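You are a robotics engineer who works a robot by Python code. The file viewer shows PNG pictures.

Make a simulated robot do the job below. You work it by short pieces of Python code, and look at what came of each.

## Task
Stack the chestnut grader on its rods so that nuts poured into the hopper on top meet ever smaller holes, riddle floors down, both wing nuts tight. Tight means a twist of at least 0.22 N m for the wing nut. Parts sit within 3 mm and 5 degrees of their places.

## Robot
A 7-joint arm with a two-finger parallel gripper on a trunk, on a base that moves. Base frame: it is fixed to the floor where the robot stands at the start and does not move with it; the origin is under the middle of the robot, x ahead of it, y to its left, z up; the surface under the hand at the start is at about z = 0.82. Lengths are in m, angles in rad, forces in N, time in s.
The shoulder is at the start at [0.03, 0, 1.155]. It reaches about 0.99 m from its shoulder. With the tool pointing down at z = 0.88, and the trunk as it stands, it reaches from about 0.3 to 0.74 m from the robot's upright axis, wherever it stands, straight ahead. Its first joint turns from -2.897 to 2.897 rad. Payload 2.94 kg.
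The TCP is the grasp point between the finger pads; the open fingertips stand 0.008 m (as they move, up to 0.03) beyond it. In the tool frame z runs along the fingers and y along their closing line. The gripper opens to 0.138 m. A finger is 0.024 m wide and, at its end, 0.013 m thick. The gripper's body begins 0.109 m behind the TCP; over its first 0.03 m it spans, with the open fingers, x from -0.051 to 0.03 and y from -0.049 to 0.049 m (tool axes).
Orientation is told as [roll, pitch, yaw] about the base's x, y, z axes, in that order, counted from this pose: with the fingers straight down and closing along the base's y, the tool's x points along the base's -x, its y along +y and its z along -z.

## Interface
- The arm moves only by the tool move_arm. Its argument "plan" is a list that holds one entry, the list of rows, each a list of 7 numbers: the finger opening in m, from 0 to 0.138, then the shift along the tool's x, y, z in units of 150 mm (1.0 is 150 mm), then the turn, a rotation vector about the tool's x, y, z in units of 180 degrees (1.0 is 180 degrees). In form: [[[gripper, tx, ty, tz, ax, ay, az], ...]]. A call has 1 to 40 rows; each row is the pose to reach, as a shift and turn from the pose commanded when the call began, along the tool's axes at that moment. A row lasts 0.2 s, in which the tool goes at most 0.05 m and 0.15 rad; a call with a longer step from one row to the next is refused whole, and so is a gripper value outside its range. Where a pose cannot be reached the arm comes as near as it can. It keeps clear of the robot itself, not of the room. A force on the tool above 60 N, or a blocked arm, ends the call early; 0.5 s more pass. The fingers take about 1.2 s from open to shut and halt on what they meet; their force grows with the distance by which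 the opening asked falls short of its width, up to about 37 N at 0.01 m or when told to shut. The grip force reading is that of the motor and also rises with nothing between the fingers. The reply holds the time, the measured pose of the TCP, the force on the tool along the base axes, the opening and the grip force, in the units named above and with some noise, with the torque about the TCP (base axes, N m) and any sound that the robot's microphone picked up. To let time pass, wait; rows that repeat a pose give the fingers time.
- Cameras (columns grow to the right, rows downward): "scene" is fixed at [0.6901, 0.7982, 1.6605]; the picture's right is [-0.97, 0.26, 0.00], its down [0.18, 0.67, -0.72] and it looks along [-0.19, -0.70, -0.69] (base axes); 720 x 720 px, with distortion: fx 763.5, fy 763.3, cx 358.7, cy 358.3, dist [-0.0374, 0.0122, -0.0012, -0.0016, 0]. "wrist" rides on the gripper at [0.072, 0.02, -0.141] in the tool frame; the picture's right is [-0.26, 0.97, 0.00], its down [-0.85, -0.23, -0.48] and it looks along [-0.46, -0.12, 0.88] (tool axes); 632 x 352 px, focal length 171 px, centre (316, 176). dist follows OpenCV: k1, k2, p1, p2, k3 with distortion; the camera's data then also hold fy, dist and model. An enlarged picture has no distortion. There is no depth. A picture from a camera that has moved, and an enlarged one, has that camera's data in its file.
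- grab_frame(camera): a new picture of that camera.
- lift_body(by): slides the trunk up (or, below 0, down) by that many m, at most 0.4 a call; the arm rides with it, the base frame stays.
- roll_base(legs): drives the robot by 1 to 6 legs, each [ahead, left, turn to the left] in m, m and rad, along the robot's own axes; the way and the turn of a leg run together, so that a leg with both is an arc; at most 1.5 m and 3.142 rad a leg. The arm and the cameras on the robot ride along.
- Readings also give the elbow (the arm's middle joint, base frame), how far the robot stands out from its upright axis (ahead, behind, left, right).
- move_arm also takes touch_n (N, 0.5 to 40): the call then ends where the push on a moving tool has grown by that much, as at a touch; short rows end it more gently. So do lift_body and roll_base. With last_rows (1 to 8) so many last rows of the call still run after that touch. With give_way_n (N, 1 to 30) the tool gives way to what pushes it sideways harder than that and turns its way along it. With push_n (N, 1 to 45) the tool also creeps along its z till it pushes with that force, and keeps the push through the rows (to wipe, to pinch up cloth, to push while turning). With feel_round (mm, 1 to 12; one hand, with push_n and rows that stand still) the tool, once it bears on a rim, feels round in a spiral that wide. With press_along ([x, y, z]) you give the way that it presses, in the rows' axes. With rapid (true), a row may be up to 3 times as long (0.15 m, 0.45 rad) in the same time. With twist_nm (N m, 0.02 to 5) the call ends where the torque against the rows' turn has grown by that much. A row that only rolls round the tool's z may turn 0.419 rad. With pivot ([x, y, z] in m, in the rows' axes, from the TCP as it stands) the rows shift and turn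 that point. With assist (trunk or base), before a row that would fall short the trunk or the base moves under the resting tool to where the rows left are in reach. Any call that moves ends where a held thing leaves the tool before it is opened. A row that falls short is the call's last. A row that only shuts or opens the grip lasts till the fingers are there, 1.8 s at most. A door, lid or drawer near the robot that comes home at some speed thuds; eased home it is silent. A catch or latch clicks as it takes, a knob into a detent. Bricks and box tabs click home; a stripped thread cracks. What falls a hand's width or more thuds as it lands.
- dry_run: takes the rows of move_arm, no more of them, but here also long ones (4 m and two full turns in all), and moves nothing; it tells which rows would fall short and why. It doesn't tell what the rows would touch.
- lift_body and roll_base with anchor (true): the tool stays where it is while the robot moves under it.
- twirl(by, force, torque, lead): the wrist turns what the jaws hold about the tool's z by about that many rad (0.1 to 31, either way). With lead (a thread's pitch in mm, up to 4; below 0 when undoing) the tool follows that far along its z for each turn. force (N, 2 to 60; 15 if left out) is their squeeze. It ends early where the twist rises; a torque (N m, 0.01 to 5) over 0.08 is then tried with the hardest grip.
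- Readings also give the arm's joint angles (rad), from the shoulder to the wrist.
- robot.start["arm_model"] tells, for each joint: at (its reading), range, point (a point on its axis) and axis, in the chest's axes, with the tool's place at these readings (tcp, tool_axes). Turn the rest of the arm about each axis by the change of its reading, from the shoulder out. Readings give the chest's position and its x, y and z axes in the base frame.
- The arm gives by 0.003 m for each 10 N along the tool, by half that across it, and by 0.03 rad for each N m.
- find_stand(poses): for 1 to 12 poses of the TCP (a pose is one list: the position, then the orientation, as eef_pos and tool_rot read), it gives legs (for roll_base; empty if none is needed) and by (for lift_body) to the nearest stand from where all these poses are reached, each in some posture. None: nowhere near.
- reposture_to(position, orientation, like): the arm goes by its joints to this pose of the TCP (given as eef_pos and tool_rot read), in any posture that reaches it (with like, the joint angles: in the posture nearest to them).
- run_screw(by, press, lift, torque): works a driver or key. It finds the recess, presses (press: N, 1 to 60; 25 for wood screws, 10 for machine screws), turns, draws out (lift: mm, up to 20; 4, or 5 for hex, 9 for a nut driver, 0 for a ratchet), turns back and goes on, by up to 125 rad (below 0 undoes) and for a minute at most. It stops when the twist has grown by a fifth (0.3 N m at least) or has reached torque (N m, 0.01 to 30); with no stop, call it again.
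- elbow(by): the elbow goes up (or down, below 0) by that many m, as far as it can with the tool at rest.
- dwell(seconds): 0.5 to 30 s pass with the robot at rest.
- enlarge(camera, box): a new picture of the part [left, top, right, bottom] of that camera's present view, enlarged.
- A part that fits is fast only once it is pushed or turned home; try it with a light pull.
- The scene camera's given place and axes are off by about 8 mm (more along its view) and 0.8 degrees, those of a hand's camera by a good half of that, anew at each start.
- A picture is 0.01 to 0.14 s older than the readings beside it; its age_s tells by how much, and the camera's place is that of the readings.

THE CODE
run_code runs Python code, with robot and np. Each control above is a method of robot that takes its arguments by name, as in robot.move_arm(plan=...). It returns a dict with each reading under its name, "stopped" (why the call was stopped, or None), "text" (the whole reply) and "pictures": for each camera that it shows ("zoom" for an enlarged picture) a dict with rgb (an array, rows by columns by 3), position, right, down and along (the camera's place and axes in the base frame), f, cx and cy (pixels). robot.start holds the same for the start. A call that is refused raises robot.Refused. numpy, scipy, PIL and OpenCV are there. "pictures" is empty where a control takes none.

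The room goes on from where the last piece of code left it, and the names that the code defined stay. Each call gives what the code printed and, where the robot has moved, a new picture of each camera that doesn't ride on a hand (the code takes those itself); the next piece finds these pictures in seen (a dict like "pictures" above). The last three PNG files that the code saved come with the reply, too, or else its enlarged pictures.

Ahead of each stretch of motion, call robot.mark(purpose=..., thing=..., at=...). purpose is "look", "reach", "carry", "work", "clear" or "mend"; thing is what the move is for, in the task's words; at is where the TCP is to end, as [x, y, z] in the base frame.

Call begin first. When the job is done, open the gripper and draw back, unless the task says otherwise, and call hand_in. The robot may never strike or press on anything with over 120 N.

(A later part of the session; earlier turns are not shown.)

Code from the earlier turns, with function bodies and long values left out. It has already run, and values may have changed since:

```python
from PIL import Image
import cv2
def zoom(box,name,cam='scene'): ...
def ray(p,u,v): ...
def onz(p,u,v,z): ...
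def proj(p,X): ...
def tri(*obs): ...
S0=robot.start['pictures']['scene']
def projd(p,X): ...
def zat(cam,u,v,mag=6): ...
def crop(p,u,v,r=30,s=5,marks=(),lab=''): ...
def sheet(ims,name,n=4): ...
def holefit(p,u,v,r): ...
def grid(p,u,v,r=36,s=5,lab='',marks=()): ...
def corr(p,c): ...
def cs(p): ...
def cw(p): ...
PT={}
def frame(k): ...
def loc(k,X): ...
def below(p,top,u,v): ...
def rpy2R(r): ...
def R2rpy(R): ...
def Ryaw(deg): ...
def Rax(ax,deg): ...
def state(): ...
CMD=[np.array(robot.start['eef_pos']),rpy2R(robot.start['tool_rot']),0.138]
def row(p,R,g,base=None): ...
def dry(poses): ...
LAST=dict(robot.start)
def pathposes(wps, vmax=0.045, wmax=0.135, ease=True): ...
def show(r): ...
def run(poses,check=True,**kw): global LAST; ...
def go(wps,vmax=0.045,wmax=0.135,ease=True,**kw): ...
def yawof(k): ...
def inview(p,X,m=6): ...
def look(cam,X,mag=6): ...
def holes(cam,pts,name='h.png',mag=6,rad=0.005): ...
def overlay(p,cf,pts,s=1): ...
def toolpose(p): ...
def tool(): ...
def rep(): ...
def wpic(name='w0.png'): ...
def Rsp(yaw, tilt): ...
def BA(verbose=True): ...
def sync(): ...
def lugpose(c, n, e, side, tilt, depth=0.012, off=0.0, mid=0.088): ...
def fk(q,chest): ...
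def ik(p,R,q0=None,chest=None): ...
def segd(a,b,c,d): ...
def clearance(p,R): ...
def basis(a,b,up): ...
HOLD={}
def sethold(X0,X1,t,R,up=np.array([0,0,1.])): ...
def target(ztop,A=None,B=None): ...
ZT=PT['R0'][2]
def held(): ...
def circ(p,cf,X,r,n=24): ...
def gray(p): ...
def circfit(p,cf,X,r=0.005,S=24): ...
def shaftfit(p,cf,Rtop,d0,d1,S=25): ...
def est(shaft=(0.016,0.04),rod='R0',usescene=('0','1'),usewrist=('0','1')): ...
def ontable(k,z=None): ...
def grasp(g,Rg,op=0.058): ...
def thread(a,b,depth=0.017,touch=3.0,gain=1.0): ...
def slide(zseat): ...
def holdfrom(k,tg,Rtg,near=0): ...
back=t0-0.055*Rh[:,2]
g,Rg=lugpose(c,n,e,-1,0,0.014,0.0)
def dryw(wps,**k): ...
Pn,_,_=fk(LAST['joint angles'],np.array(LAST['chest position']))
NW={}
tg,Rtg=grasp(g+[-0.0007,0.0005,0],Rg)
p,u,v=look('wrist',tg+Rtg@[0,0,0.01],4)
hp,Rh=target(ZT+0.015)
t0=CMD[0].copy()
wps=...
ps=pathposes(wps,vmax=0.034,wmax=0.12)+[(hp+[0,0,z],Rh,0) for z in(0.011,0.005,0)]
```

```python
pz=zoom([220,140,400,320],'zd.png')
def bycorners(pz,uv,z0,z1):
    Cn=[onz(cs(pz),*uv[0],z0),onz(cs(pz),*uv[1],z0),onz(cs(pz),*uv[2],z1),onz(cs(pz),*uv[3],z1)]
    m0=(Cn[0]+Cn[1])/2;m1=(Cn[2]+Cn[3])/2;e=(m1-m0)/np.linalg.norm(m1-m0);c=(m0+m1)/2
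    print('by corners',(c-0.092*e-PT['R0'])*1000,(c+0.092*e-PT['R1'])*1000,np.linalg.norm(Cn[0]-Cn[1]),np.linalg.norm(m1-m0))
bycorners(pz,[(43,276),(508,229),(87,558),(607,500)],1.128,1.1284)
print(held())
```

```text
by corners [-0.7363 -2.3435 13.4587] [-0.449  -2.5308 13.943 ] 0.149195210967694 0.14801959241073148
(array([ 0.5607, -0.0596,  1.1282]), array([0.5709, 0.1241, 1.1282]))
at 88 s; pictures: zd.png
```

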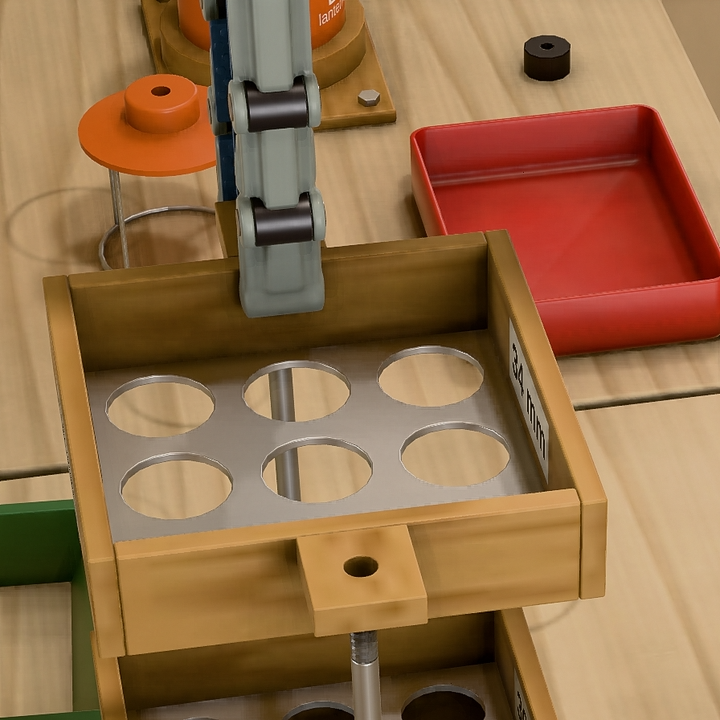

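```python
a=PT['R0']+np.array([-0.2,-2.4,13.5])/1000;b=PT['R1']+np.array([-0.1,-2.6,13.9])/1000
def slide(zseat):
    a,b=held();sync();t0=CMD[0].copy();Rh=CMD[1].copy()
    d=(a[2]+b[2])/2-zseat;lat=((PT['R0']+PT['R1'])-(a+b))/2*[0.5,0.5,0]
    if d>0.012:
        r=go([(t0+lat+[0,0,-(d-0.005)],Rh,0)],vmax=0.013)
        if r['stopped']: return r
    t0=CMD[0].copy()
    r=run([(t0+[0,0,-z],Rh,0) for z in np.arange(0.002,0.0111,0.0018)],touch_n=4.0)
    rep();print(held());return r
r=thread(a,b)
if not r['stopped']:
    zoom([220,160,400,340],'zc.png')
    r=slide(1.0218)
zoom([220,220,400,400],'zd.png');
```

```text
trim [0.3 2.5 0.2] [-0.1022  0.4899  0.035 ]
{'stopped': None, 'time_s': 90.5, 'eef_pos': [0.5608, -0.053, 1.1136], 'tool_rot': [0.006, 0.0, -0.053], 'contact_force': [0.8, 0.0, -1.9], 'ft_torque': [-0.18, -0.01, 0.03], 'gripper_width': 0.042, 'grasp_force': 36.3, 'joint angles': [-0.452, 0.586, -0.841, 1.433, 0.445, 1.319, -0.363], 'elbow': [0.2396, 0.0726, 1.4436]}
    ["joints allow a turn about the tool's z of: [3.84, -2.967]", 'robot x, y, heading: [-0.0007, 0.0009, 0.004]', 'chest position: [0.0001, 0.0011, 1.1555]']
    meas-cmd [-0.0009  0.     -0.0005] [ 0.0046  0.0035 -0.0002]
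tool [ 0.5609 -0.0533  1.1139] [ 0.3369  0.068  -3.0431] err [-0.0008 -0.0002 -0.0002] [ 0.2593  0.2659 -0.0204]
(array([ 0.5598, -0.0578,  1.0973]), array([0.5697, 0.1259, 1.0981]))
{'stopped': None, 'time_s': 92.3, 'eef_pos': [0.561, -0.0523, 1.0441], 'tool_rot': [0.005, 0.0, -0.052], 'contact_force': [0.3, -0.6, -1.7], 'ft_torque': [-0.17, 0.03, 0.02], 'gripper_width': 0.042, 'grasp_force': 35.6, 'joint angles': [-0.429, 0.649, -0.784, 1.541, 0.49, 1.157, -0.401], 'elbow': [0.258, 0.0761, 1.4303]}
    ["joints allow a turn about the tool's z of: [3.84, -2.967]", 'robot x, y, heading: [-0.0007, 0.0009, 0.004]', 'chest position: [0.0001, 0.0011, 1.1555]']
    meas-cmd [-0.0003  0.0009  0.0011] [-0.0009 -0.0011  0.0011]
{'stopped': "stopped in row 5: the force on the tool changed by as much as was asked; the commanded pose now lies on the row's line, as far along as the tool got", 'time_s': 93.8, 'eef_pos': [0.5607, -0.0523, 1.0389], 'tool_rot': [0.005, -0.001, -0.052], 'contact_force': [-1.0, 0.3, -0.1], 'ft_torque': [-0.12, -0.14, -0.01], 'gripper_width': 0.042, 'grasp_force': 36.5, 'joint angles': [-0.428, 0.651, -0.778, 1.552, 0.494, 1.143, -0.405], 'elbow': [0.2559, 0.0788, 1.4302]}
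    ["joints allow a turn about the tool's z of: [3.84, -2.967]", 'robot x, y, heading: [-0.0007, 0.0009, 0.004]', 'chest position: [-0.0002, 0.0011, 1.1555]', "stopped in row 5: the force on the tool changed by as much as was asked; the commanded pose now lies on the row's line, as far along as the tool got"]
    meas-cmd [0. 0. 0.] [0. 0. 0.]
tool [ 0.5614 -0.0524  1.0397] [ 0.3282 -0.1004 -3.0254] err [ 0.0007 -0.0001  0.0008] [ 0.0394 -0.0453 -0.0459]
(array([ 0.5603, -0.057 ,  1.0231]), array([0.5703, 0.1267, 1.0239]))
at 94 s; pictures: scene, zc.png, zd.png
```

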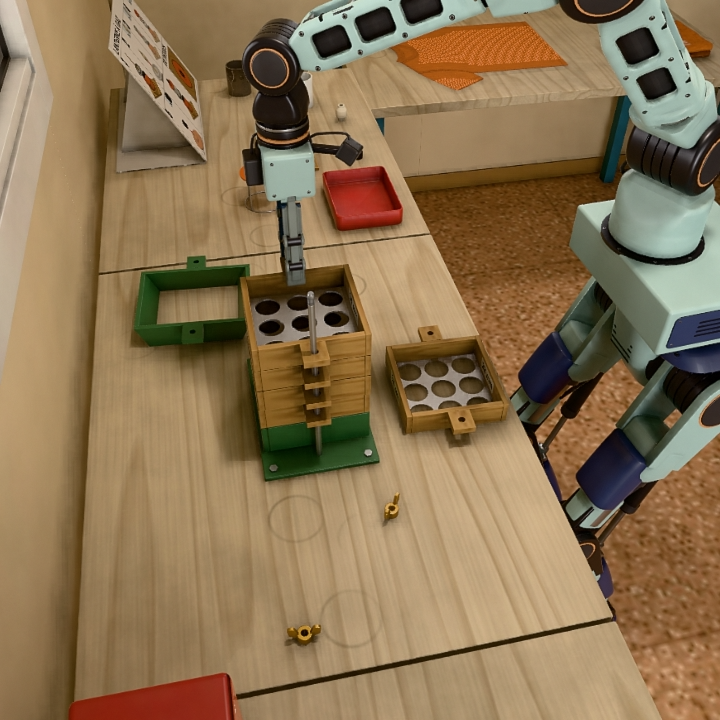

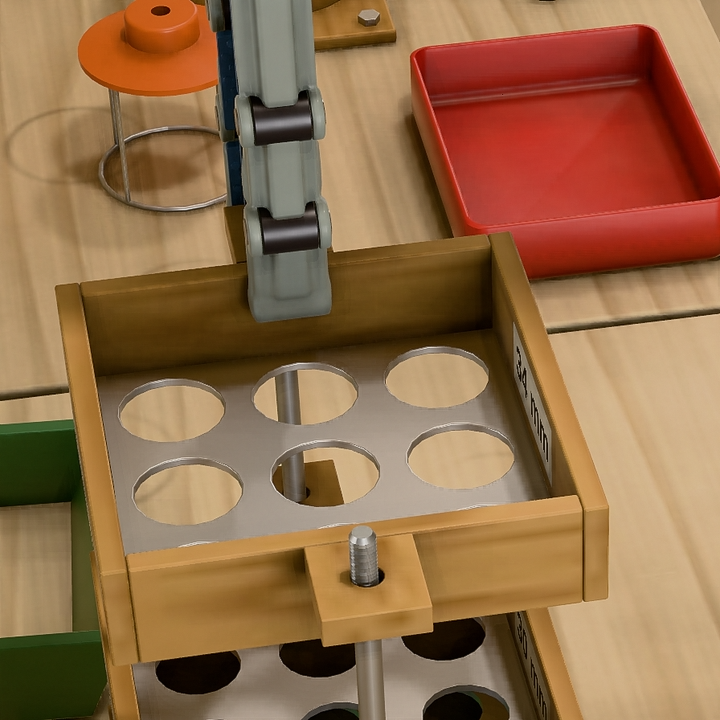

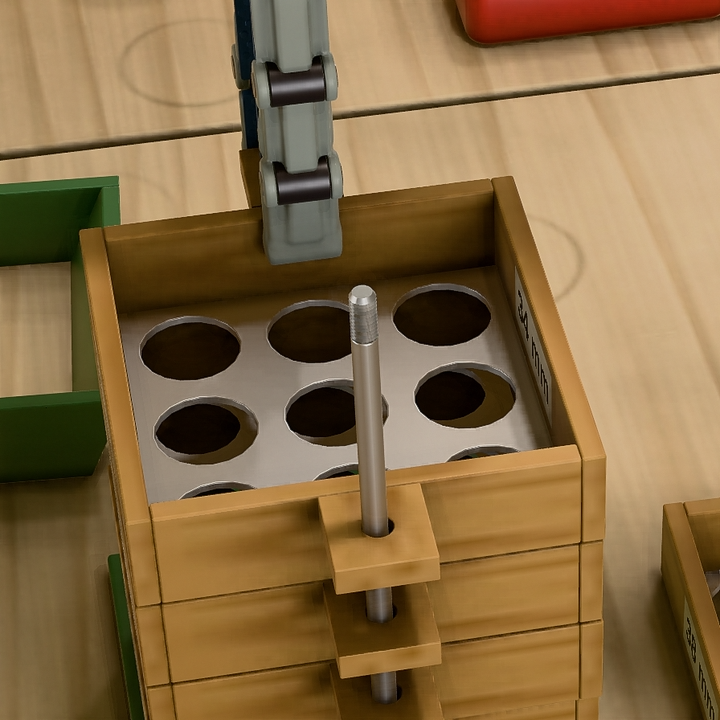

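```python
sync();t0=CMD[0].copy();Rh=CMD[1].copy()
c,n,e=frame('E');g,Rg=lugpose(c,n,e,-1,0,0.014,0.0);print(g)
back=t0+[-0.012,0,0.034]
wps=[(back,Rh,0.058),(np.array([0.45,-0.05,1.068]),Rg,0.058),(g+[0.003,0,0.07],Rg,0.058),(g+[0,0,0.028],Rg,0.058)]
ps=pathposes(wps,vmax=0.04)
print(robot.dry_run(plan=[[row(*a) for a in ps+[(g,Rg,0.058)]]])['text']);print(np.array([p[0] for p in ps]))
robot.mark(purpose='clear',thing='34 mm riddle',at=back.tolist())
r=run([(t0,Rh,0.058)])
robot.mark(purpose='reach',thing='38 mm riddle',at=g.tolist())
r=run(ps);rep();wpic();a,b=ontable('E')
```

```text
[ 0.3534 -0.0392  0.8721]
every row is in reach
[[ 0.5572 -0.0524  1.061 ]
 [ 0.5255 -0.0521  1.0731]
 [ 0.486  -0.0512  1.0711]
 [ 0.4467 -0.0498  1.0674]
 [ 0.4132 -0.0469  1.0474]
 [ 0.3879 -0.0436  1.0173]
 [ 0.3687 -0.0407  0.983 ]
 [ 0.3568 -0.0392  0.9454]
 [ 0.3538 -0.0392  0.9139]
 [ 0.3534 -0.0392  0.9001]]
{'stopped': None, 'time_s': 94.5, 'eef_pos': [0.5607, -0.0524, 1.0389], 'tool_rot': [0.005, -0.003, -0.052], 'contact_force': [-0.4, 0.0, 0.8], 'ft_torque': [0.0, -0.04, 0.02], 'gripper_width': 0.0579, 'grasp_force': 0.1, 'joint angles': [-0.428, 0.649, -0.778, 1.553, 0.492, 1.141, -0.405], 'elbow': [0.2559, 0.0788, 1.4302]}
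    ['mean force: [-0.13, 0.07, 0.04]', "joints allow a turn about the tool's z of: [3.84, -2.967]", 'robot x, y, heading: [-0.0007, 0.0009, 0.004]', 'chest position: [-0.0002, 0.0011, 1.1555]']
    meas-cmd [-0.0007 -0.     -0.0008] [-0.0008 -0.0012  0.0008]
{'stopped': None, 'time_s': 96.9, 'eef_pos': [0.3526, -0.0403, 0.8988], 'tool_rot': [-0.001, 0.0, -0.085], 'contact_force': [0.6, 0.2, 0.6], 'ft_torque': [-0.02, 0.03, 0.0], 'gripper_width': 0.0579, 'grasp_force': 0.0, 'joint angles': [-0.482, 0.45, -0.67, 2.384, 0.63, 0.478, -0.628], 'elbow': [0.1993, 0.0663, 1.4692]}
    ["joints allow a turn about the tool's z of: [4.189, -4.014]", 'robot x, y, heading: [-0.0007, 0.0009, 0.004]', 'chest position: [-0.0004, 0.0013, 1.1552]']
    meas-cmd [-0.0008 -0.0011 -0.0013] [-0.001   0.0001  0.0016]
tool [ 0.354  -0.0406  0.8981] [ 0.053   0.0119 -4.9047] err [ 0.0006 -0.0014 -0.002 ] [0.0538 0.0073 0.0576]
E 0 [ 0.3546 -0.042   0.8561] [1.6 1.2 0. ] 0.8
E 1 [0.371  0.1405 0.8561] [2.1 0.3 0. ] 0.88
at 97 s; pictures: scene, w0.png, e.png
```

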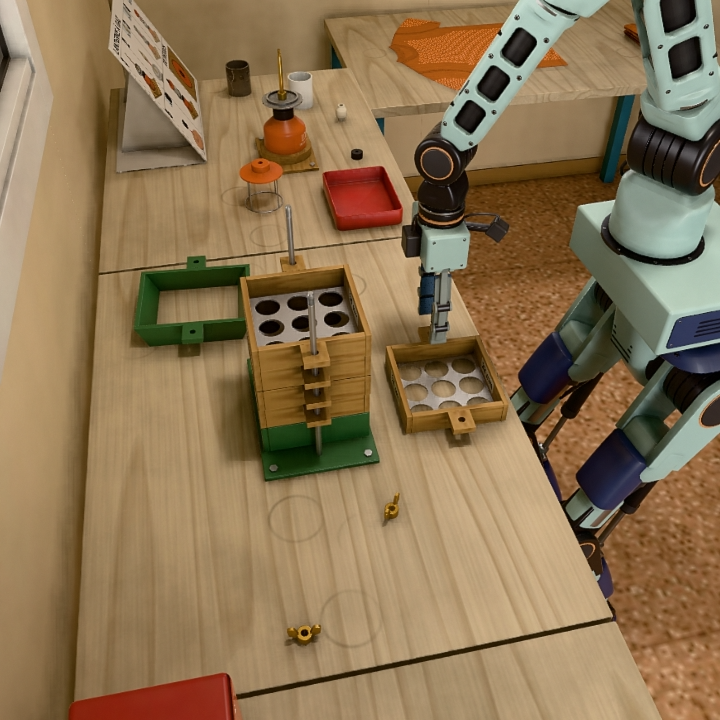

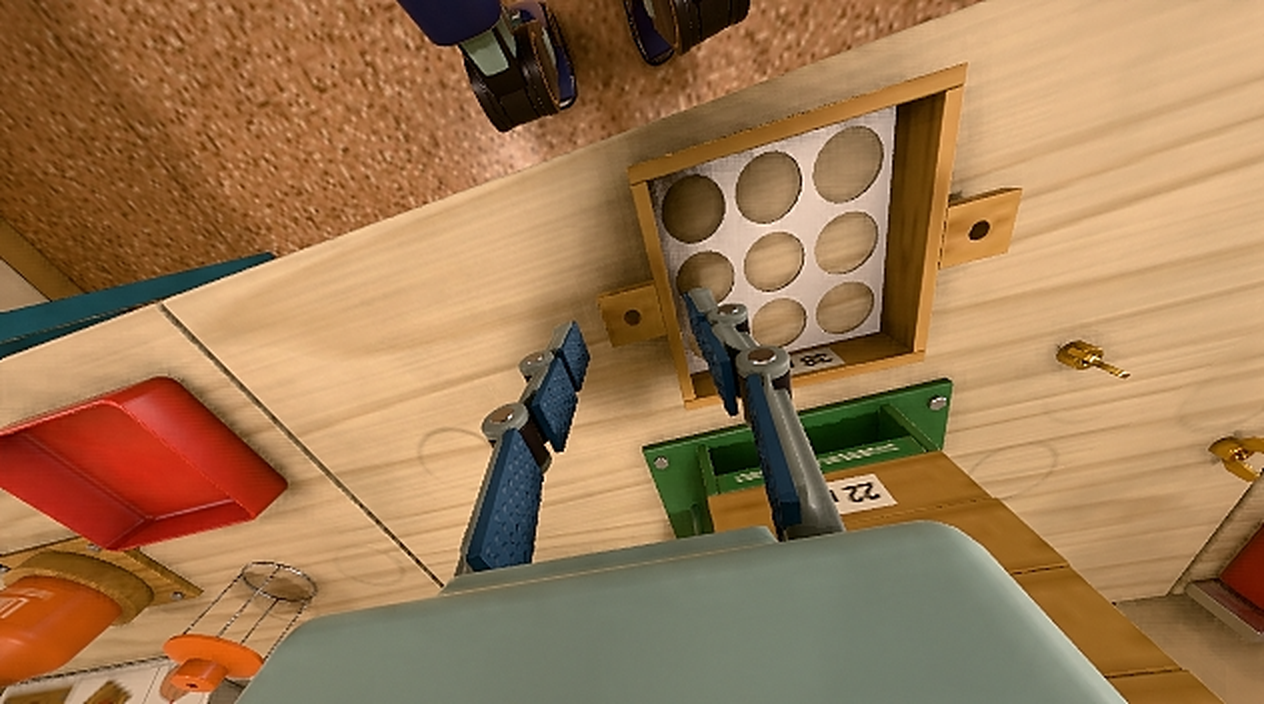

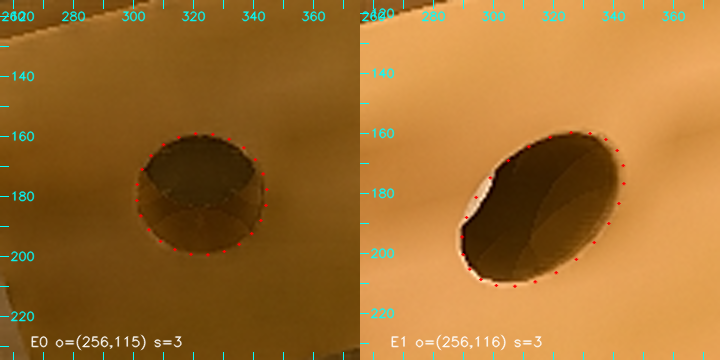

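```python
tg,Rtg=grasp(g+[0.0012,0.001,0],Rg)
assert 0.039<LAST['gripper_width']<0.044
holdfrom('E',tg,Rtg)
hp,Rh=target(ZT+0.016);print(hp,np.degrees(R2rpy(Rh)))
sync();t0=CMD[0].copy()
robot.mark(purpose='carry',thing='38 mm riddle',at=[float(hp[0]),float(hp[1]),1.075])
wps=[(t0+[0.002,0,0.07],CMD[1].copy(),0),(np.array([0.38,-0.046,1.10]),Rh,0),(np.array([0.445,-0.052,1.18]),Rh,0),(np.array([hp[0]-0.02,hp[1],1.182]),Rh,0),(hp+[0,0,0.018],Rh,0)]
ps=pathposes(wps,vmax=0.034)+[(hp+[0,0,z],Rh,0) for z in(0.011,0.005,0)]
r=run(ps);rep();a,b=est(shaft=(0.04,0.07),usescene=('1',));print(held())
pz=zoom([220,140,400,320],'zd.png');
```

```text
{'stopped': None, 'time_s': 98.8, 'eef_pos': [0.3536, -0.0374, 0.873], 'tool_rot': [-0.001, -0.001, -0.085], 'contact_force': [0.6, 0.9, 1.8], 'ft_torque': [-0.02, 0.22, -0.02], 'gripper_width': 0.0419, 'grasp_force': 35.7, 'joint angles': [-0.394, 0.513, -0.564, 2.384, 0.723, 0.408, -0.705], 'elbow': [0.2218, 0.0622, 1.4565]}
    ["joints allow a turn about the tool's z of: [4.189, -4.014]", 'robot x, y, heading: [-0.0007, 0.0009, 0.004]', 'chest position: [-0.0002, 0.0011, 1.1553]']
    meas-cmd [-0.001   0.0008  0.0009] [-0.0011 -0.0009  0.0016]
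tool [ 0.3541 -0.0383  0.8723] [-0.036  -0.0681 -4.8293] err [-0.0004 -0.0001  0.0002] [-0.0417 -0.0648  0.133 ]
E 0 [ 0.3534 -0.0422  0.8561] [0.4 1.  0. ] 0.4
E 1 [0.3688 0.1394 0.8561] [-0.1 -0.8  0. ] 0.96
in hand [array([ 0.0004, -0.004 ,  0.0162]), array([0.0003, 0.1783, 0.0161])]
[ 0.5612 -0.0539  1.1467] [ 0.431  -0.0683 -3.0659]
{'stopped': None, 'time_s': 102.7, 'eef_pos': [0.5612, -0.0527, 1.1476], 'tool_rot': [0.005, 0.002, -0.055], 'contact_force': [-0.6, -0.1, -1.1], 'ft_torque': [-0.15, -0.01, 0.01], 'gripper_width': 0.0419, 'grasp_force': 36.0, 'joint angles': [-0.476, 0.592, -0.913, 1.36, 0.468, 1.414, -0.368], 'elbow': [0.2357, 0.0769, 1.4476]}
    ["joints allow a turn about the tool's z of: [3.665, -2.967]", 'robot x, y, heading: [-0.0007, 0.0009, 0.004]', 'chest position: [-0.0, 0.0011, 1.156]']
    meas-cmd [-0.      0.0012  0.0009] [-0.0023  0.0033 -0.0015]
tool [ 0.5611 -0.0534  1.1472] [ 0.337   0.0443 -3.2224] err [-0.0001  0.0005  0.0005] [-0.0878  0.1176 -0.1565]
rod seen off by [-0. -0.  0.] 0.7
holes [ 0.5608 -0.0574  1.1297] [0.5715 0.1263 1.1308] cost 0.3 
 hole-rod mm [ 0.1396  0.4235 15.2371] [ 0.9776  0.1909 16.3256]
(array([ 0.5605, -0.0572,  1.131 ]), array([0.5709, 0.1265, 1.1307]))
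at 103 s; pictures: scene, e.png, zd.png
```

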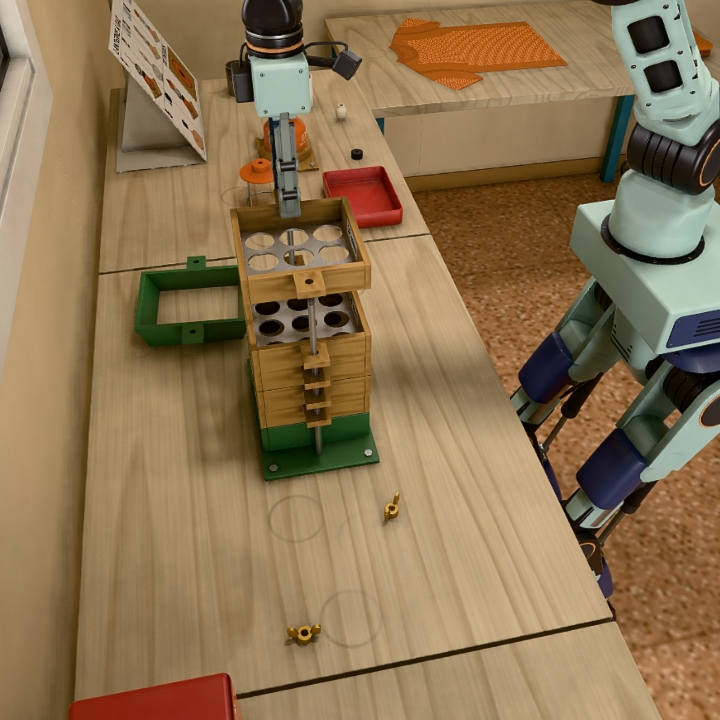

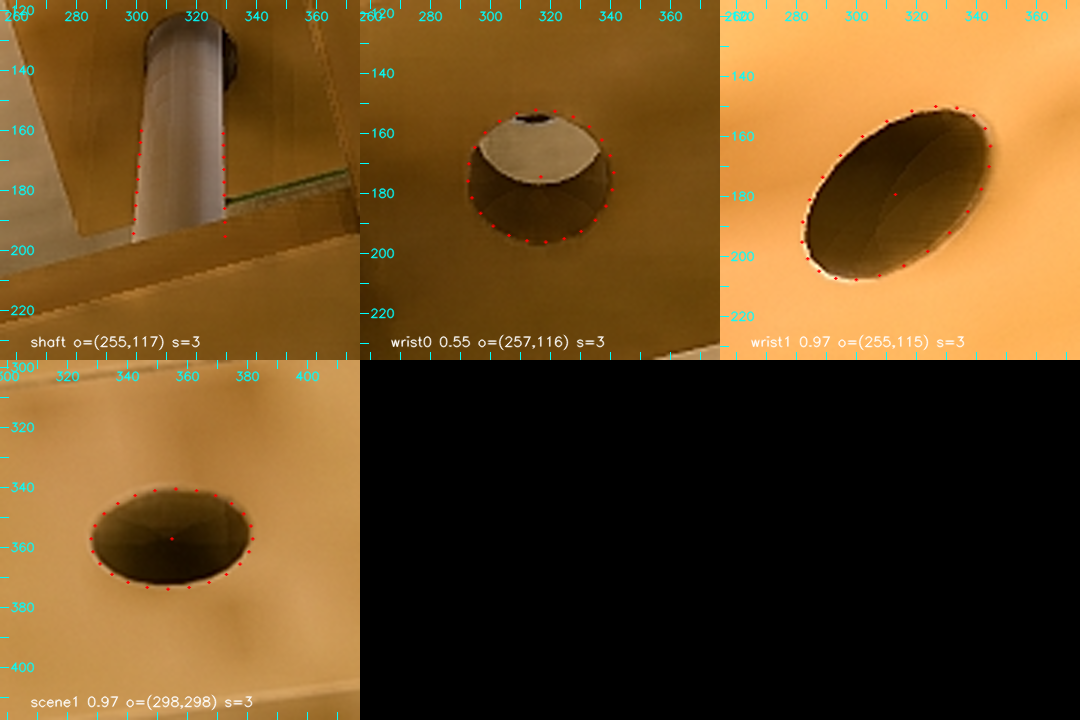

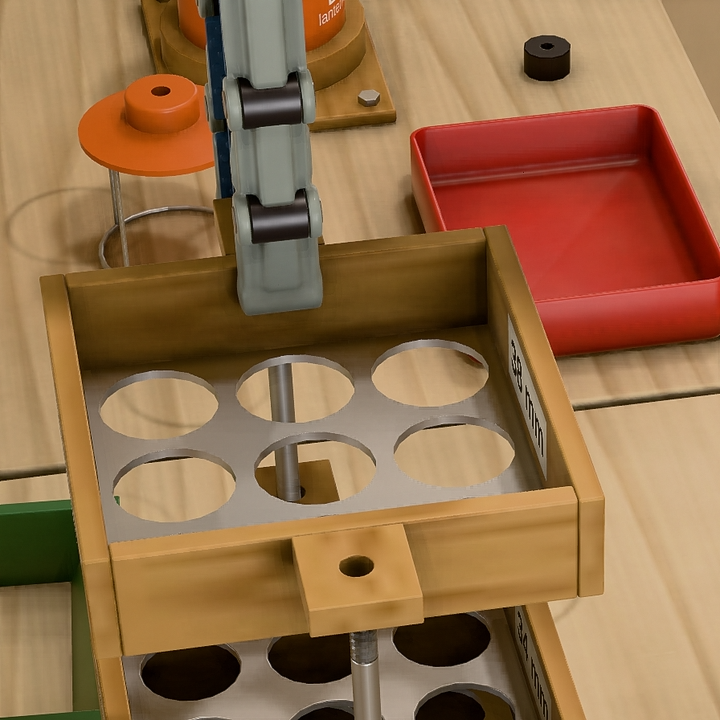

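```python
a=PT['R0']+np.array([-0.1,0.4,16.2])/1000
r=thread(a,b)
if not r['stopped']:
    r=slide(1.0582)
zoom([220,200,400,380],'zd.png');
```

```text
trim [ 0.  -0.3  0.1] [-0.0495 -0.1111  0.3385]
{'stopped': None, 'time_s': 105.1, 'eef_pos': [0.5621, -0.054, 1.1144], 'tool_rot': [0.009, 0.0, -0.05], 'contact_force': [0.3, 0.4, -1.3], 'ft_torque': [-0.12, 0.05, 0.01], 'gripper_width': 0.0419, 'grasp_force': 37.0, 'joint angles': [-0.471, 0.609, -0.887, 1.428, 0.483, 1.332, -0.394], 'elbow': [0.2423, 0.0764, 1.4408]}
    ["joints allow a turn about the tool's z of: [3.84, -2.967]", 'robot x, y, heading: [-0.0007, 0.0009, 0.004]', 'chest position: [-0.0, 0.0011, 1.156]']
    meas-cmd [ 0.001  -0.0003  0.0004] [0.0039 0.001  0.0003]
tool [ 0.5621 -0.0534  1.1138] [ 0.4689  0.0293 -2.7242] err [ 0.0009  0.0002 -0.0002] [0.1801 0.0899 0.1597]
(array([ 0.5615, -0.0574,  1.0973]), array([0.5709, 0.1264, 1.0978]))
{'stopped': None, 'time_s': 106.3, 'eef_pos': [0.5601, -0.0537, 1.0793], 'tool_rot': [0.01, 0.0, -0.05], 'contact_force': [0.4, 0.6, -2.1], 'ft_torque': [-0.17, 0.03, -0.07], 'gripper_width': 0.0419, 'grasp_force': 36.1, 'joint angles': [-0.468, 0.63, -0.862, 1.492, 0.501, 1.248, -0.41], 'elbow': [0.2475, 0.08, 1.4339]}
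    ["joints allow a turn about the tool's z of: [3.84, -2.967]", 'robot x, y, heading: [-0.0007, 0.0009, 0.004]', 'chest position: [-0.0, 0.0011, 1.156]']
    meas-cmd [-0.0016 -0.0001 -0.0002] [ 0.0018 -0.0006 -0.0025]
{'stopped': "stopped in row 5: the force on the tool changed by as much as was asked; the commanded pose now lies on the row's line, as far along as the tool got", 'time_s': 107.8, 'eef_pos': [0.5604, -0.0541, 1.0746], 'tool_rot': [0.012, 0.0, -0.05], 'contact_force': [0.5, -0.2, 1.1], 'ft_torque': [-0.12, 0.07, -0.09], 'gripper_width': 0.0419, 'grasp_force': 36.2, 'joint angles': [-0.463, 0.635, -0.857, 1.497, 0.504, 1.239, -0.414], 'elbow': [0.2476, 0.0812, 1.4348]}
    ["joints allow a turn about the tool's z of: [3.84, -2.967]", 'robot x, y, heading: [-0.0007, 0.0009, 0.004]', 'chest position: [-0.0002, 0.0011, 1.156]', "stopped in row 5: the force on the tool changed by as much as was asked; the commanded pose now lies on the row's line, as far along as the tool got"]
    meas-cmd [0. 0. 0.] [0. 0. 0.]
tool [ 0.5609 -0.0547  1.0755] [ 0.5547 -0.006  -2.9802] err [ 0.0005 -0.0006  0.0009] [-0.133   0.0008 -0.1154]
(array([ 0.5604, -0.0586,  1.059 ]), array([0.5706, 0.1251, 1.0598]))
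at 108 s; pictures: scene, zd.png
```

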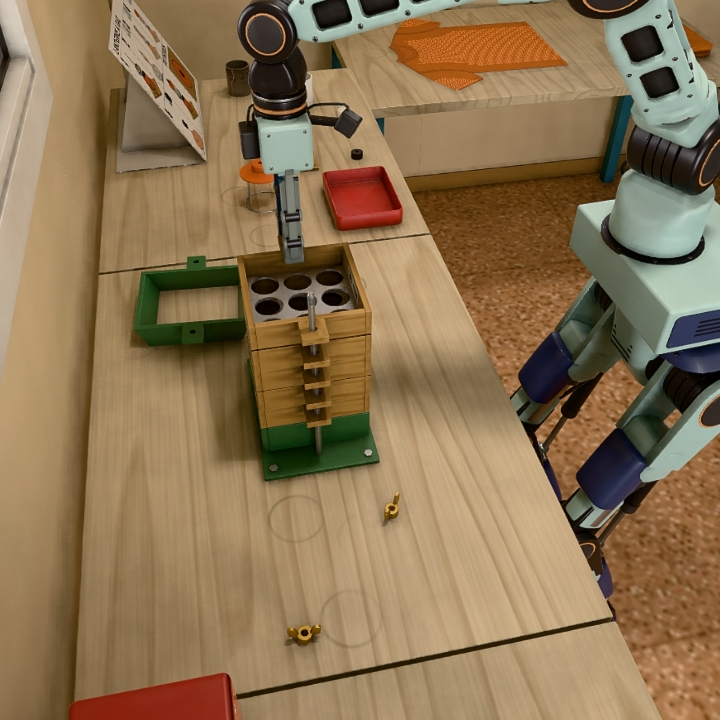

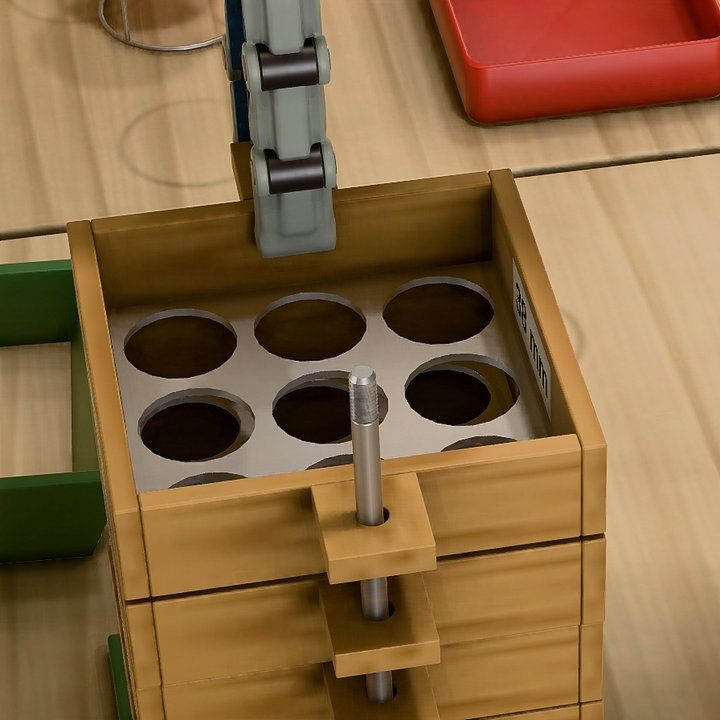

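```python
sync();t0=CMD[0].copy();Rh=CMD[1].copy()
c,n,e=frame('H');g,Rg=lugpose(c,n,e,-1,21,0.014,0.001,mid=0.087);print(g,c)
back=t0+[0.006,0,0.036]
wps=[(back,Rh,0.058),(np.array([0.615,-0.066,1.12]),Rh,0.058),(np.array([0.655,-0.22,1.05]),Rsp(-6,12),0.058),(g+[0,0.004,0.07],Rg,0.058),(g+[0,0,0.028],Rg,0.058)]
ps=pathposes(wps,vmax=0.04)
print(robot.dry_run(plan=[[row(*a) for a in ps+[(g,Rg,0.058)]]])['text'])
for p_,R_,_ in ps: print(p_,end=' ');clearance(p_,R_)
print('lantern cap',onz(cs(S0),264,205,0.82))
```

```text
[ 0.6779 -0.3137  0.8741] [ 0.7015 -0.2291  0.8601]
every row is in reach
[ 0.5625 -0.0547  1.0966] [-0.17  0.51 -0.4   1.45  0.21  1.23 -0.21] 0.0 forearm/wrist/camera axis distances {'R0': array([0.254, 0.122, 0.158]), 'R1': array([0.313, 0.219, 0.226])}
[ 0.5885 -0.058   1.1174] [-0.14  0.57 -0.4   1.29  0.23  1.33 -0.2 ] 0.0 forearm/wrist/camera axis distances {'R0': array([0.276, 0.146, 0.165]), 'R1': array([0.333, 0.235, 0.232])}
[ 0.6218 -0.0739  1.1188] [-0.08  0.68 -0.39  1.1   0.25  1.4  -0.22] 0.0 forearm/wrist/camera axis distances {'R0': array([0.283, 0.157, 0.156]), 'R1': array([0.342, 0.253, 0.237])}
[ 0.6346 -0.1082  1.1074] [-0.03  0.71 -0.39  1.09  0.27  1.35 -0.27] 0.0 forearm/wrist/camera axis distances {'R0': array([0.275, 0.157, 0.142]), 'R1': array([0.35 , 0.276, 0.253])}
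[ 0.6415 -0.143   1.0925] [ 0.03  0.72 -0.39  1.12  0.3   1.27 -0.32] 0.0 forearm/wrist/camera axis distances {'R0': array([0.267, 0.16 , 0.134]), 'R1': array([0.358, 0.299, 0.271])}
[ 0.647  -0.1772  1.0757] [ 0.08  0.73 -0.4   1.15  0.33  1.18 -0.38] 0.0 forearm/wrist/camera axis distances {'R0': array([0.261, 0.168, 0.134]), 'R1': array([0.367, 0.323, 0.292])}
[ 0.6527 -0.2101  1.0567] [ 0.13  0.75 -0.39  1.17  0.36  1.09 -0.44] 0.0 forearm/wrist/camera axis distances {'R0': array([0.256, 0.182, 0.143]), 'R1': array([0.375, 0.347, 0.315])}
[ 0.6604 -0.2406  1.0345] [ 0.18  0.79 -0.39  1.18  0.41  1.01 -0.5 ] 0.0 forearm/wrist/camera axis distances {'R0': array([0.251, 0.199, 0.157]), 'R1': array([0.381, 0.371, 0.337])}
[ 0.6681 -0.2689  1.0096] [ 0.23  0.83 -0.37  1.18  0.47  0.92 -0.57] 0.0 forearm/wrist/camera axis distances {'R0': array([0.247, 0.219, 0.177]), 'R1': array([0.385, 0.395, 0.361])}
[ 0.6746 -0.2936  0.9808] [ 0.28  0.89 -0.36  1.18  0.53  0.83 -0.64] 0.0 forearm/wrist/camera axis distances {'R0': array([0.242, 0.237, 0.199]), 'R1': array([0.387, 0.416, 0.383])}
[ 0.6779 -0.3093  0.9461] [ 0.31  0.94 -0.34  1.18  0.58  0.76 -0.69] 0.0 forearm/wrist/camera axis distances {'R0': array([0.232, 0.246, 0.214]), 'R1': array([0.384, 0.427, 0.398])}
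[ 0.6779 -0.3132  0.9156] [ 0.32  0.99 -0.33  1.18  0.6   0.72 -0.72] 0.0 forearm/wrist/camera axis distances {'R0': array([0.221, 0.247, 0.218]), 'R1': array([0.377, 0.429, 0.402])}
[ 0.6779 -0.3137  0.9021] [ 0.33  1.01 -0.32  1.18  0.61  0.7  -0.74] 0.0 forearm/wrist/camera axis distances {'R0': array([0.216, 0.246, 0.218]), 'R1': array([0.374, 0.428, 0.402])}
lantern cap [ 0.5364 -0.5312  0.82  ]
at 108 s; pictures: scene
```

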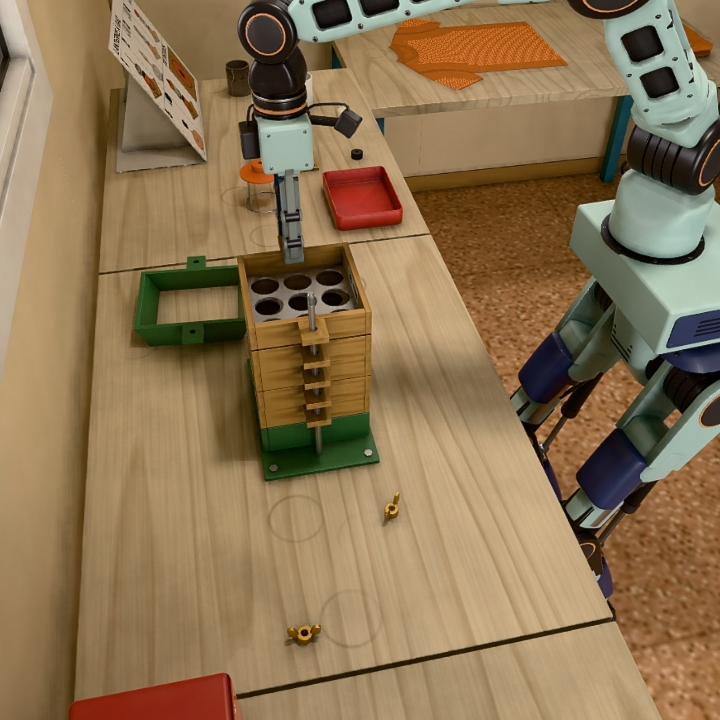

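```python
robot.mark(purpose='clear',thing='38 mm riddle',at=back.tolist())
r=run([(t0,Rh,0.058)])
robot.mark(purpose='reach',thing='hopper',at=g.tolist())
r=run(ps);rep();wpic();a,b=ontable('H')
```

```text
{'stopped': None, 'time_s': 108.3, 'eef_pos': [0.5603, -0.0542, 1.0744], 'tool_rot': [0.01, 0.0, -0.05], 'contact_force': [-0.2, -0.5, -0.3], 'ft_torque': [0.0, 0.0, 0.03], 'gripper_width': 0.058, 'grasp_force': 0.0, 'joint angles': [-0.464, 0.635, -0.857, 1.499, 0.504, 1.239, -0.414], 'elbow': [0.2486, 0.0815, 1.4334]}
    ['mean force: [-0.14, -0.02, 0.22]', "joints allow a turn about the tool's z of: [3.84, -2.967]", 'robot x, y, heading: [-0.0007, 0.0009, 0.004]', 'chest position: [-0.0002, 0.0011, 1.156]']
    meas-cmd [-0.0006  0.0005 -0.0011] [0.0003 0.0001 0.002 ]
{'stopped': None, 'time_s': 111.4, 'eef_pos': [0.6778, -0.3123, 0.9025], 'tool_rot': [-0.002, -0.366, -0.13], 'contact_force': [-0.2, -0.8, 0.9], 'ft_torque': [-0.03, 0.02, -0.01], 'gripper_width': 0.058, 'grasp_force': 0.1, 'joint angles': [0.183, 1.077, -0.599, 1.182, 0.932, 0.794, -0.894], 'elbow': [0.3519, -0.0787, 1.3068]}
    ["joints allow a turn about the tool's z of: [4.014, -3.142]", 'robot x, y, heading: [-0.0007, 0.0009, 0.004]', 'chest position: [0.0, 0.0, 1.1595]']
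    meas-cmd [-0.0001  0.0014  0.0004] [-0.0018  0.0008  0.007 ]
tool [ 0.6781 -0.3127  0.902 ] [ -0.0176 -20.9917  -7.5343] err [ 0.0002  0.0009 -0.0001] [-0.0152  0.0104  0.3514]
H 0 [ 0.688  -0.3198  0.8601] [-0.8  0.5  0. ] 0.92
H 1 [ 0.7131 -0.1377  0.8601] [-1.   0.2  0. ] 0.99
at 111 s; pictures: scene, w0.png, e.png
```

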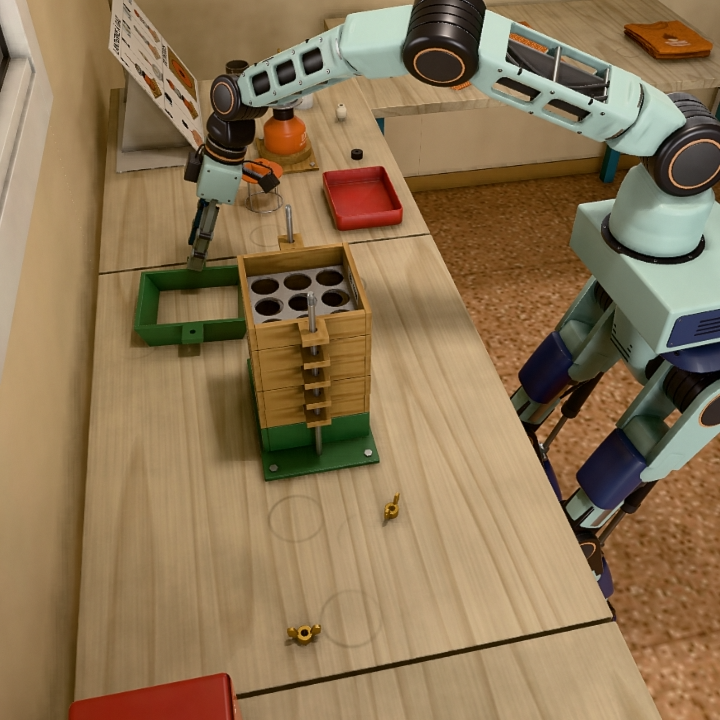

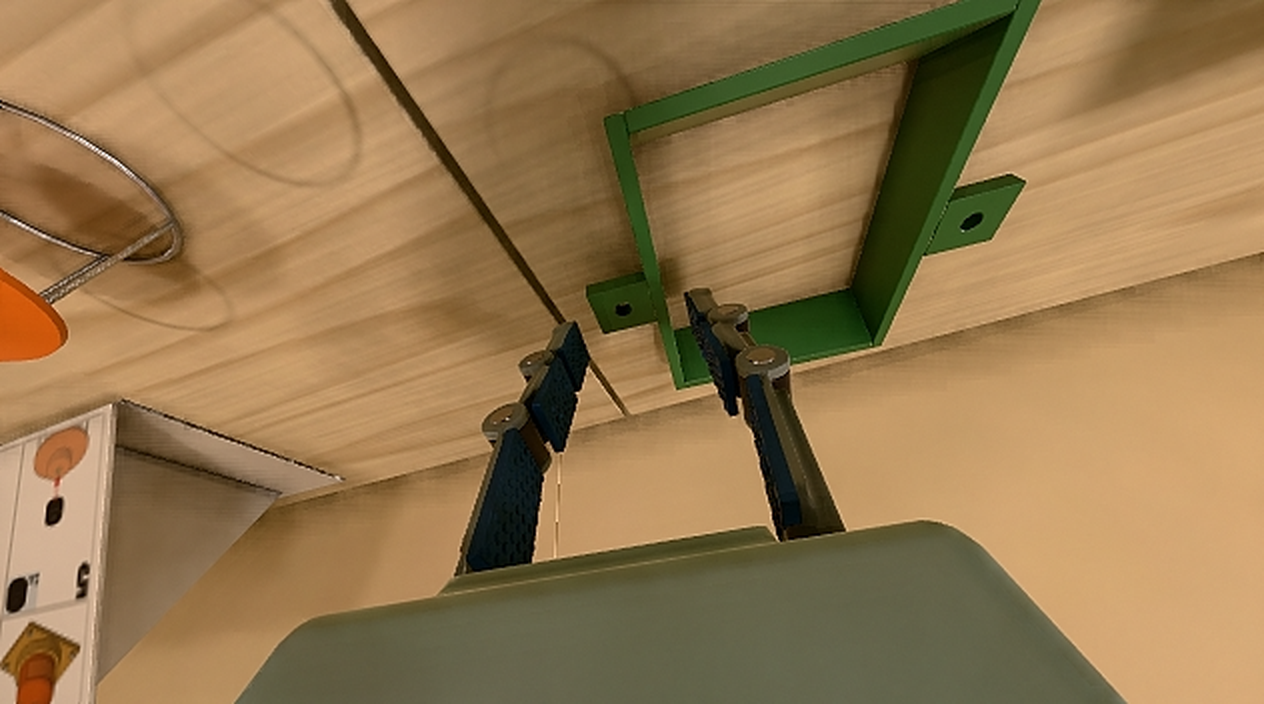

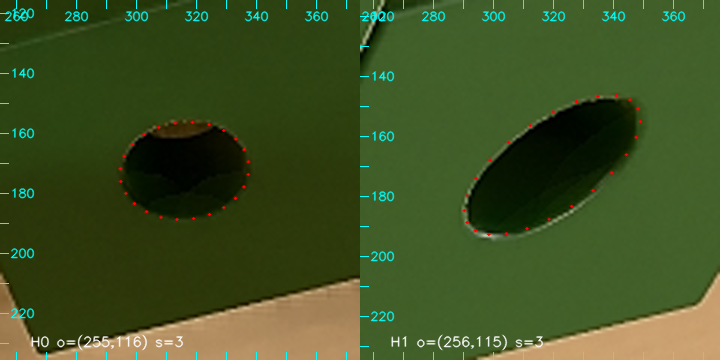

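```python
tg,Rtg=grasp(g+[-0.0008,0.0005,0],Rg)
assert 0.037<LAST['gripper_width']<0.044
holdfrom('H',tg,Rtg)
sync();t0=CMD[0].copy();R_=CMD[1].copy()
hp,Rh=target(ZT+0.017);print(hp,np.degrees(R2rpy(Rh)))
robot.mark(purpose='carry',thing='hopper',at=[float(hp[0]),float(hp[1]),1.113])
r=run([(t0+[0,0,z],R_,0) for z in(.006,.015,.023,.027)])
print(held());p,u,v=look('wrist',tool()[0]+Rtg@[0,0.06,0.01],2);Image.fromarray(p['rgb']).save('f.png')
a,b=est(shaft=None,usescene=('1',))
```

```text
{'stopped': None, 'time_s': 113.6, 'eef_pos': [0.6772, -0.3135, 0.874], 'tool_rot': [-0.003, -0.367, -0.142], 'contact_force': [-0.1, 0.1, 0.9], 'ft_torque': [0.02, -0.1, -0.05], 'gripper_width': 0.0422, 'grasp_force': 36.1, 'joint angles': [0.197, 1.117, -0.571, 1.18, 0.948, 0.747, -0.904], 'elbow': [0.3554, -0.0825, 1.2934]}
    ["joints allow a turn about the tool's z of: [4.014, -3.142]", 'robot x, y, heading: [-0.0007, 0.0009, 0.004]', 'chest position: [0.0001, 0.0, 1.1595]']
    meas-cmd [ 0.0001 -0.0003 -0.0001] [-0.0028 -0.0001 -0.0053]
tool [ 0.6778 -0.315   0.8749] [ -0.1723 -21.0051  -8.1062] err [ 0.0007 -0.0019  0.0008] [-0.16    0.0173 -0.2759]
H 0 [ 0.689  -0.3212  0.8601] [ 0.1 -0.9  0. ] 0.97
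H 1 [ 0.7141 -0.1382  0.8601] [-0.  -0.2  0. ] 0.97
in hand [array([-0.0058, -0.0045,  0.0181]), array([-0.0049,  0.1803,  0.0173])]
[ 0.549  -0.0526  1.1464] [  0.328  -21.002   -3.5576]
{'stopped': None, 'time_s': 114.9, 'eef_pos': [0.6764, -0.3122, 0.9025], 'tool_rot': [-0.007, -0.366, -0.14], 'contact_force': [-0.1, -0.1, -1.1], 'ft_torque': [-0.12, 0.06, 0.02], 'gripper_width': 0.0422, 'grasp_force': 36.3, 'joint angles': [0.185, 1.072, -0.59, 1.19, 0.918, 0.778, -0.878], 'elbow': [0.3518, -0.0802, 1.3045]}
    ["joints allow a turn about the tool's z of: [4.014, -3.142]", 'robot x, y, heading: [-0.0007, 0.0009, 0.004]', 'chest position: [0.0002, -0.0001, 1.1595]']
    meas-cmd [-0.0014  0.0028  0.0006] [-0.0036  0.0011  0.    ]
(array([ 0.6878, -0.3204,  0.8866]), array([ 0.7128, -0.1381,  0.8843]))
holes [ 0.6867 -0.3199  0.8877] [ 0.7132 -0.1378  0.886 ] cost 2.9 
 hole-rod mm [ 126.0536 -262.0586 -226.8145] [ 142.6577 -263.8769 -228.5026]
at 115 s; pictures: scene, f.png, e.png
```

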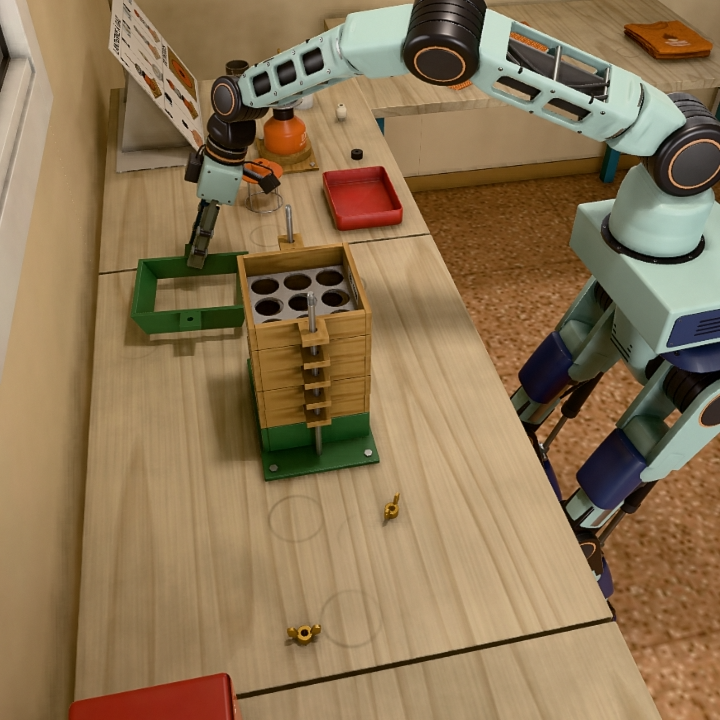

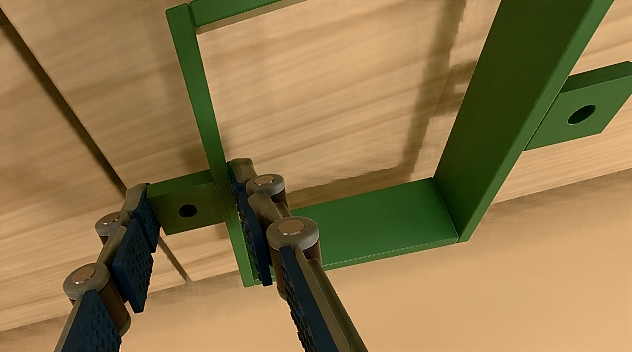

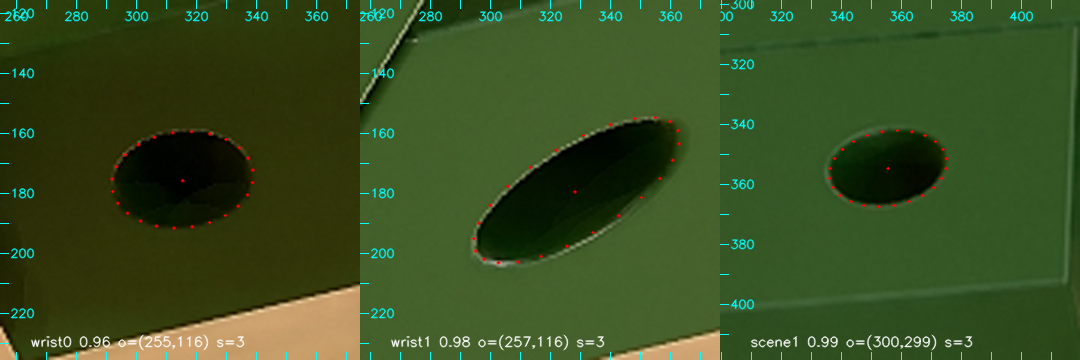

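```python
t,R=tool();HOLD['b']=R.T@(b-t)*0.5+HOLD['b']*0.5
hp,Rh=target(ZT+0.017);sync()
wps=[(np.array([0.672,-0.31,0.97]),CMD[1].copy(),0),(np.array([0.652,-0.29,1.11]),Rh,0),(np.array([0.615,-0.23,1.187]),Rh,0),(np.array([hp[0]+0.006,-0.075,1.187]),Rh,0),(hp+[0,0,0.018],Rh,0)]
ps=pathposes(wps,vmax=0.034)+[(hp+[0,0,z],Rh,0) for z in(0.011,0.005,0)]
r=run(ps);rep();a,b=est(shaft=(0.022,0.042));print(held())
pz=zoom([215,140,405,330],'zd.png');
```

```text
{'stopped': None, 'time_s': 119.1, 'eef_pos': [0.5506, -0.0534, 1.1478], 'tool_rot': [0.005, -0.365, -0.062], 'contact_force': [-0.6, 0.5, -0.6], 'ft_torque': [-0.11, 0.01, 0.02], 'gripper_width': 0.0422, 'grasp_force': 35.7, 'joint angles': [-0.668, 0.237, -0.904, 1.815, 0.321, 0.834, -0.305], 'elbow': [0.1303, 0.0427, 1.4999]}
    ["joints allow a turn about the tool's z of: [3.84, -2.793]", 'robot x, y, heading: [-0.0007, 0.0009, 0.004]', 'chest position: [0.0008, -0.0007, 1.1568]']
    meas-cmd [ 0.0016 -0.0007  0.0015] [ 0.0042  0.0013 -0.001 ]
tool [ 0.5498 -0.054   1.147 ] [  0.3151 -20.8721  -3.5214] err [ 0.0009 -0.0013  0.0007] [ 0.2673  0.1162 -0.0172]
rod seen off by [-0.0001 -0.0002  0.    ] 0.81
holes [ 0.5603 -0.0588  1.1332] [0.5703 0.1249 1.1342] cost 1.4 
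 hole-rod mm [-0.383  -1.0069 18.7241] [-0.2161 -1.2129 19.7126]
(array([ 0.5615, -0.0591,  1.1321]), array([0.5714, 0.1248, 1.1329]))
at 119 s; pictures: scene, e.png, zd.png
```

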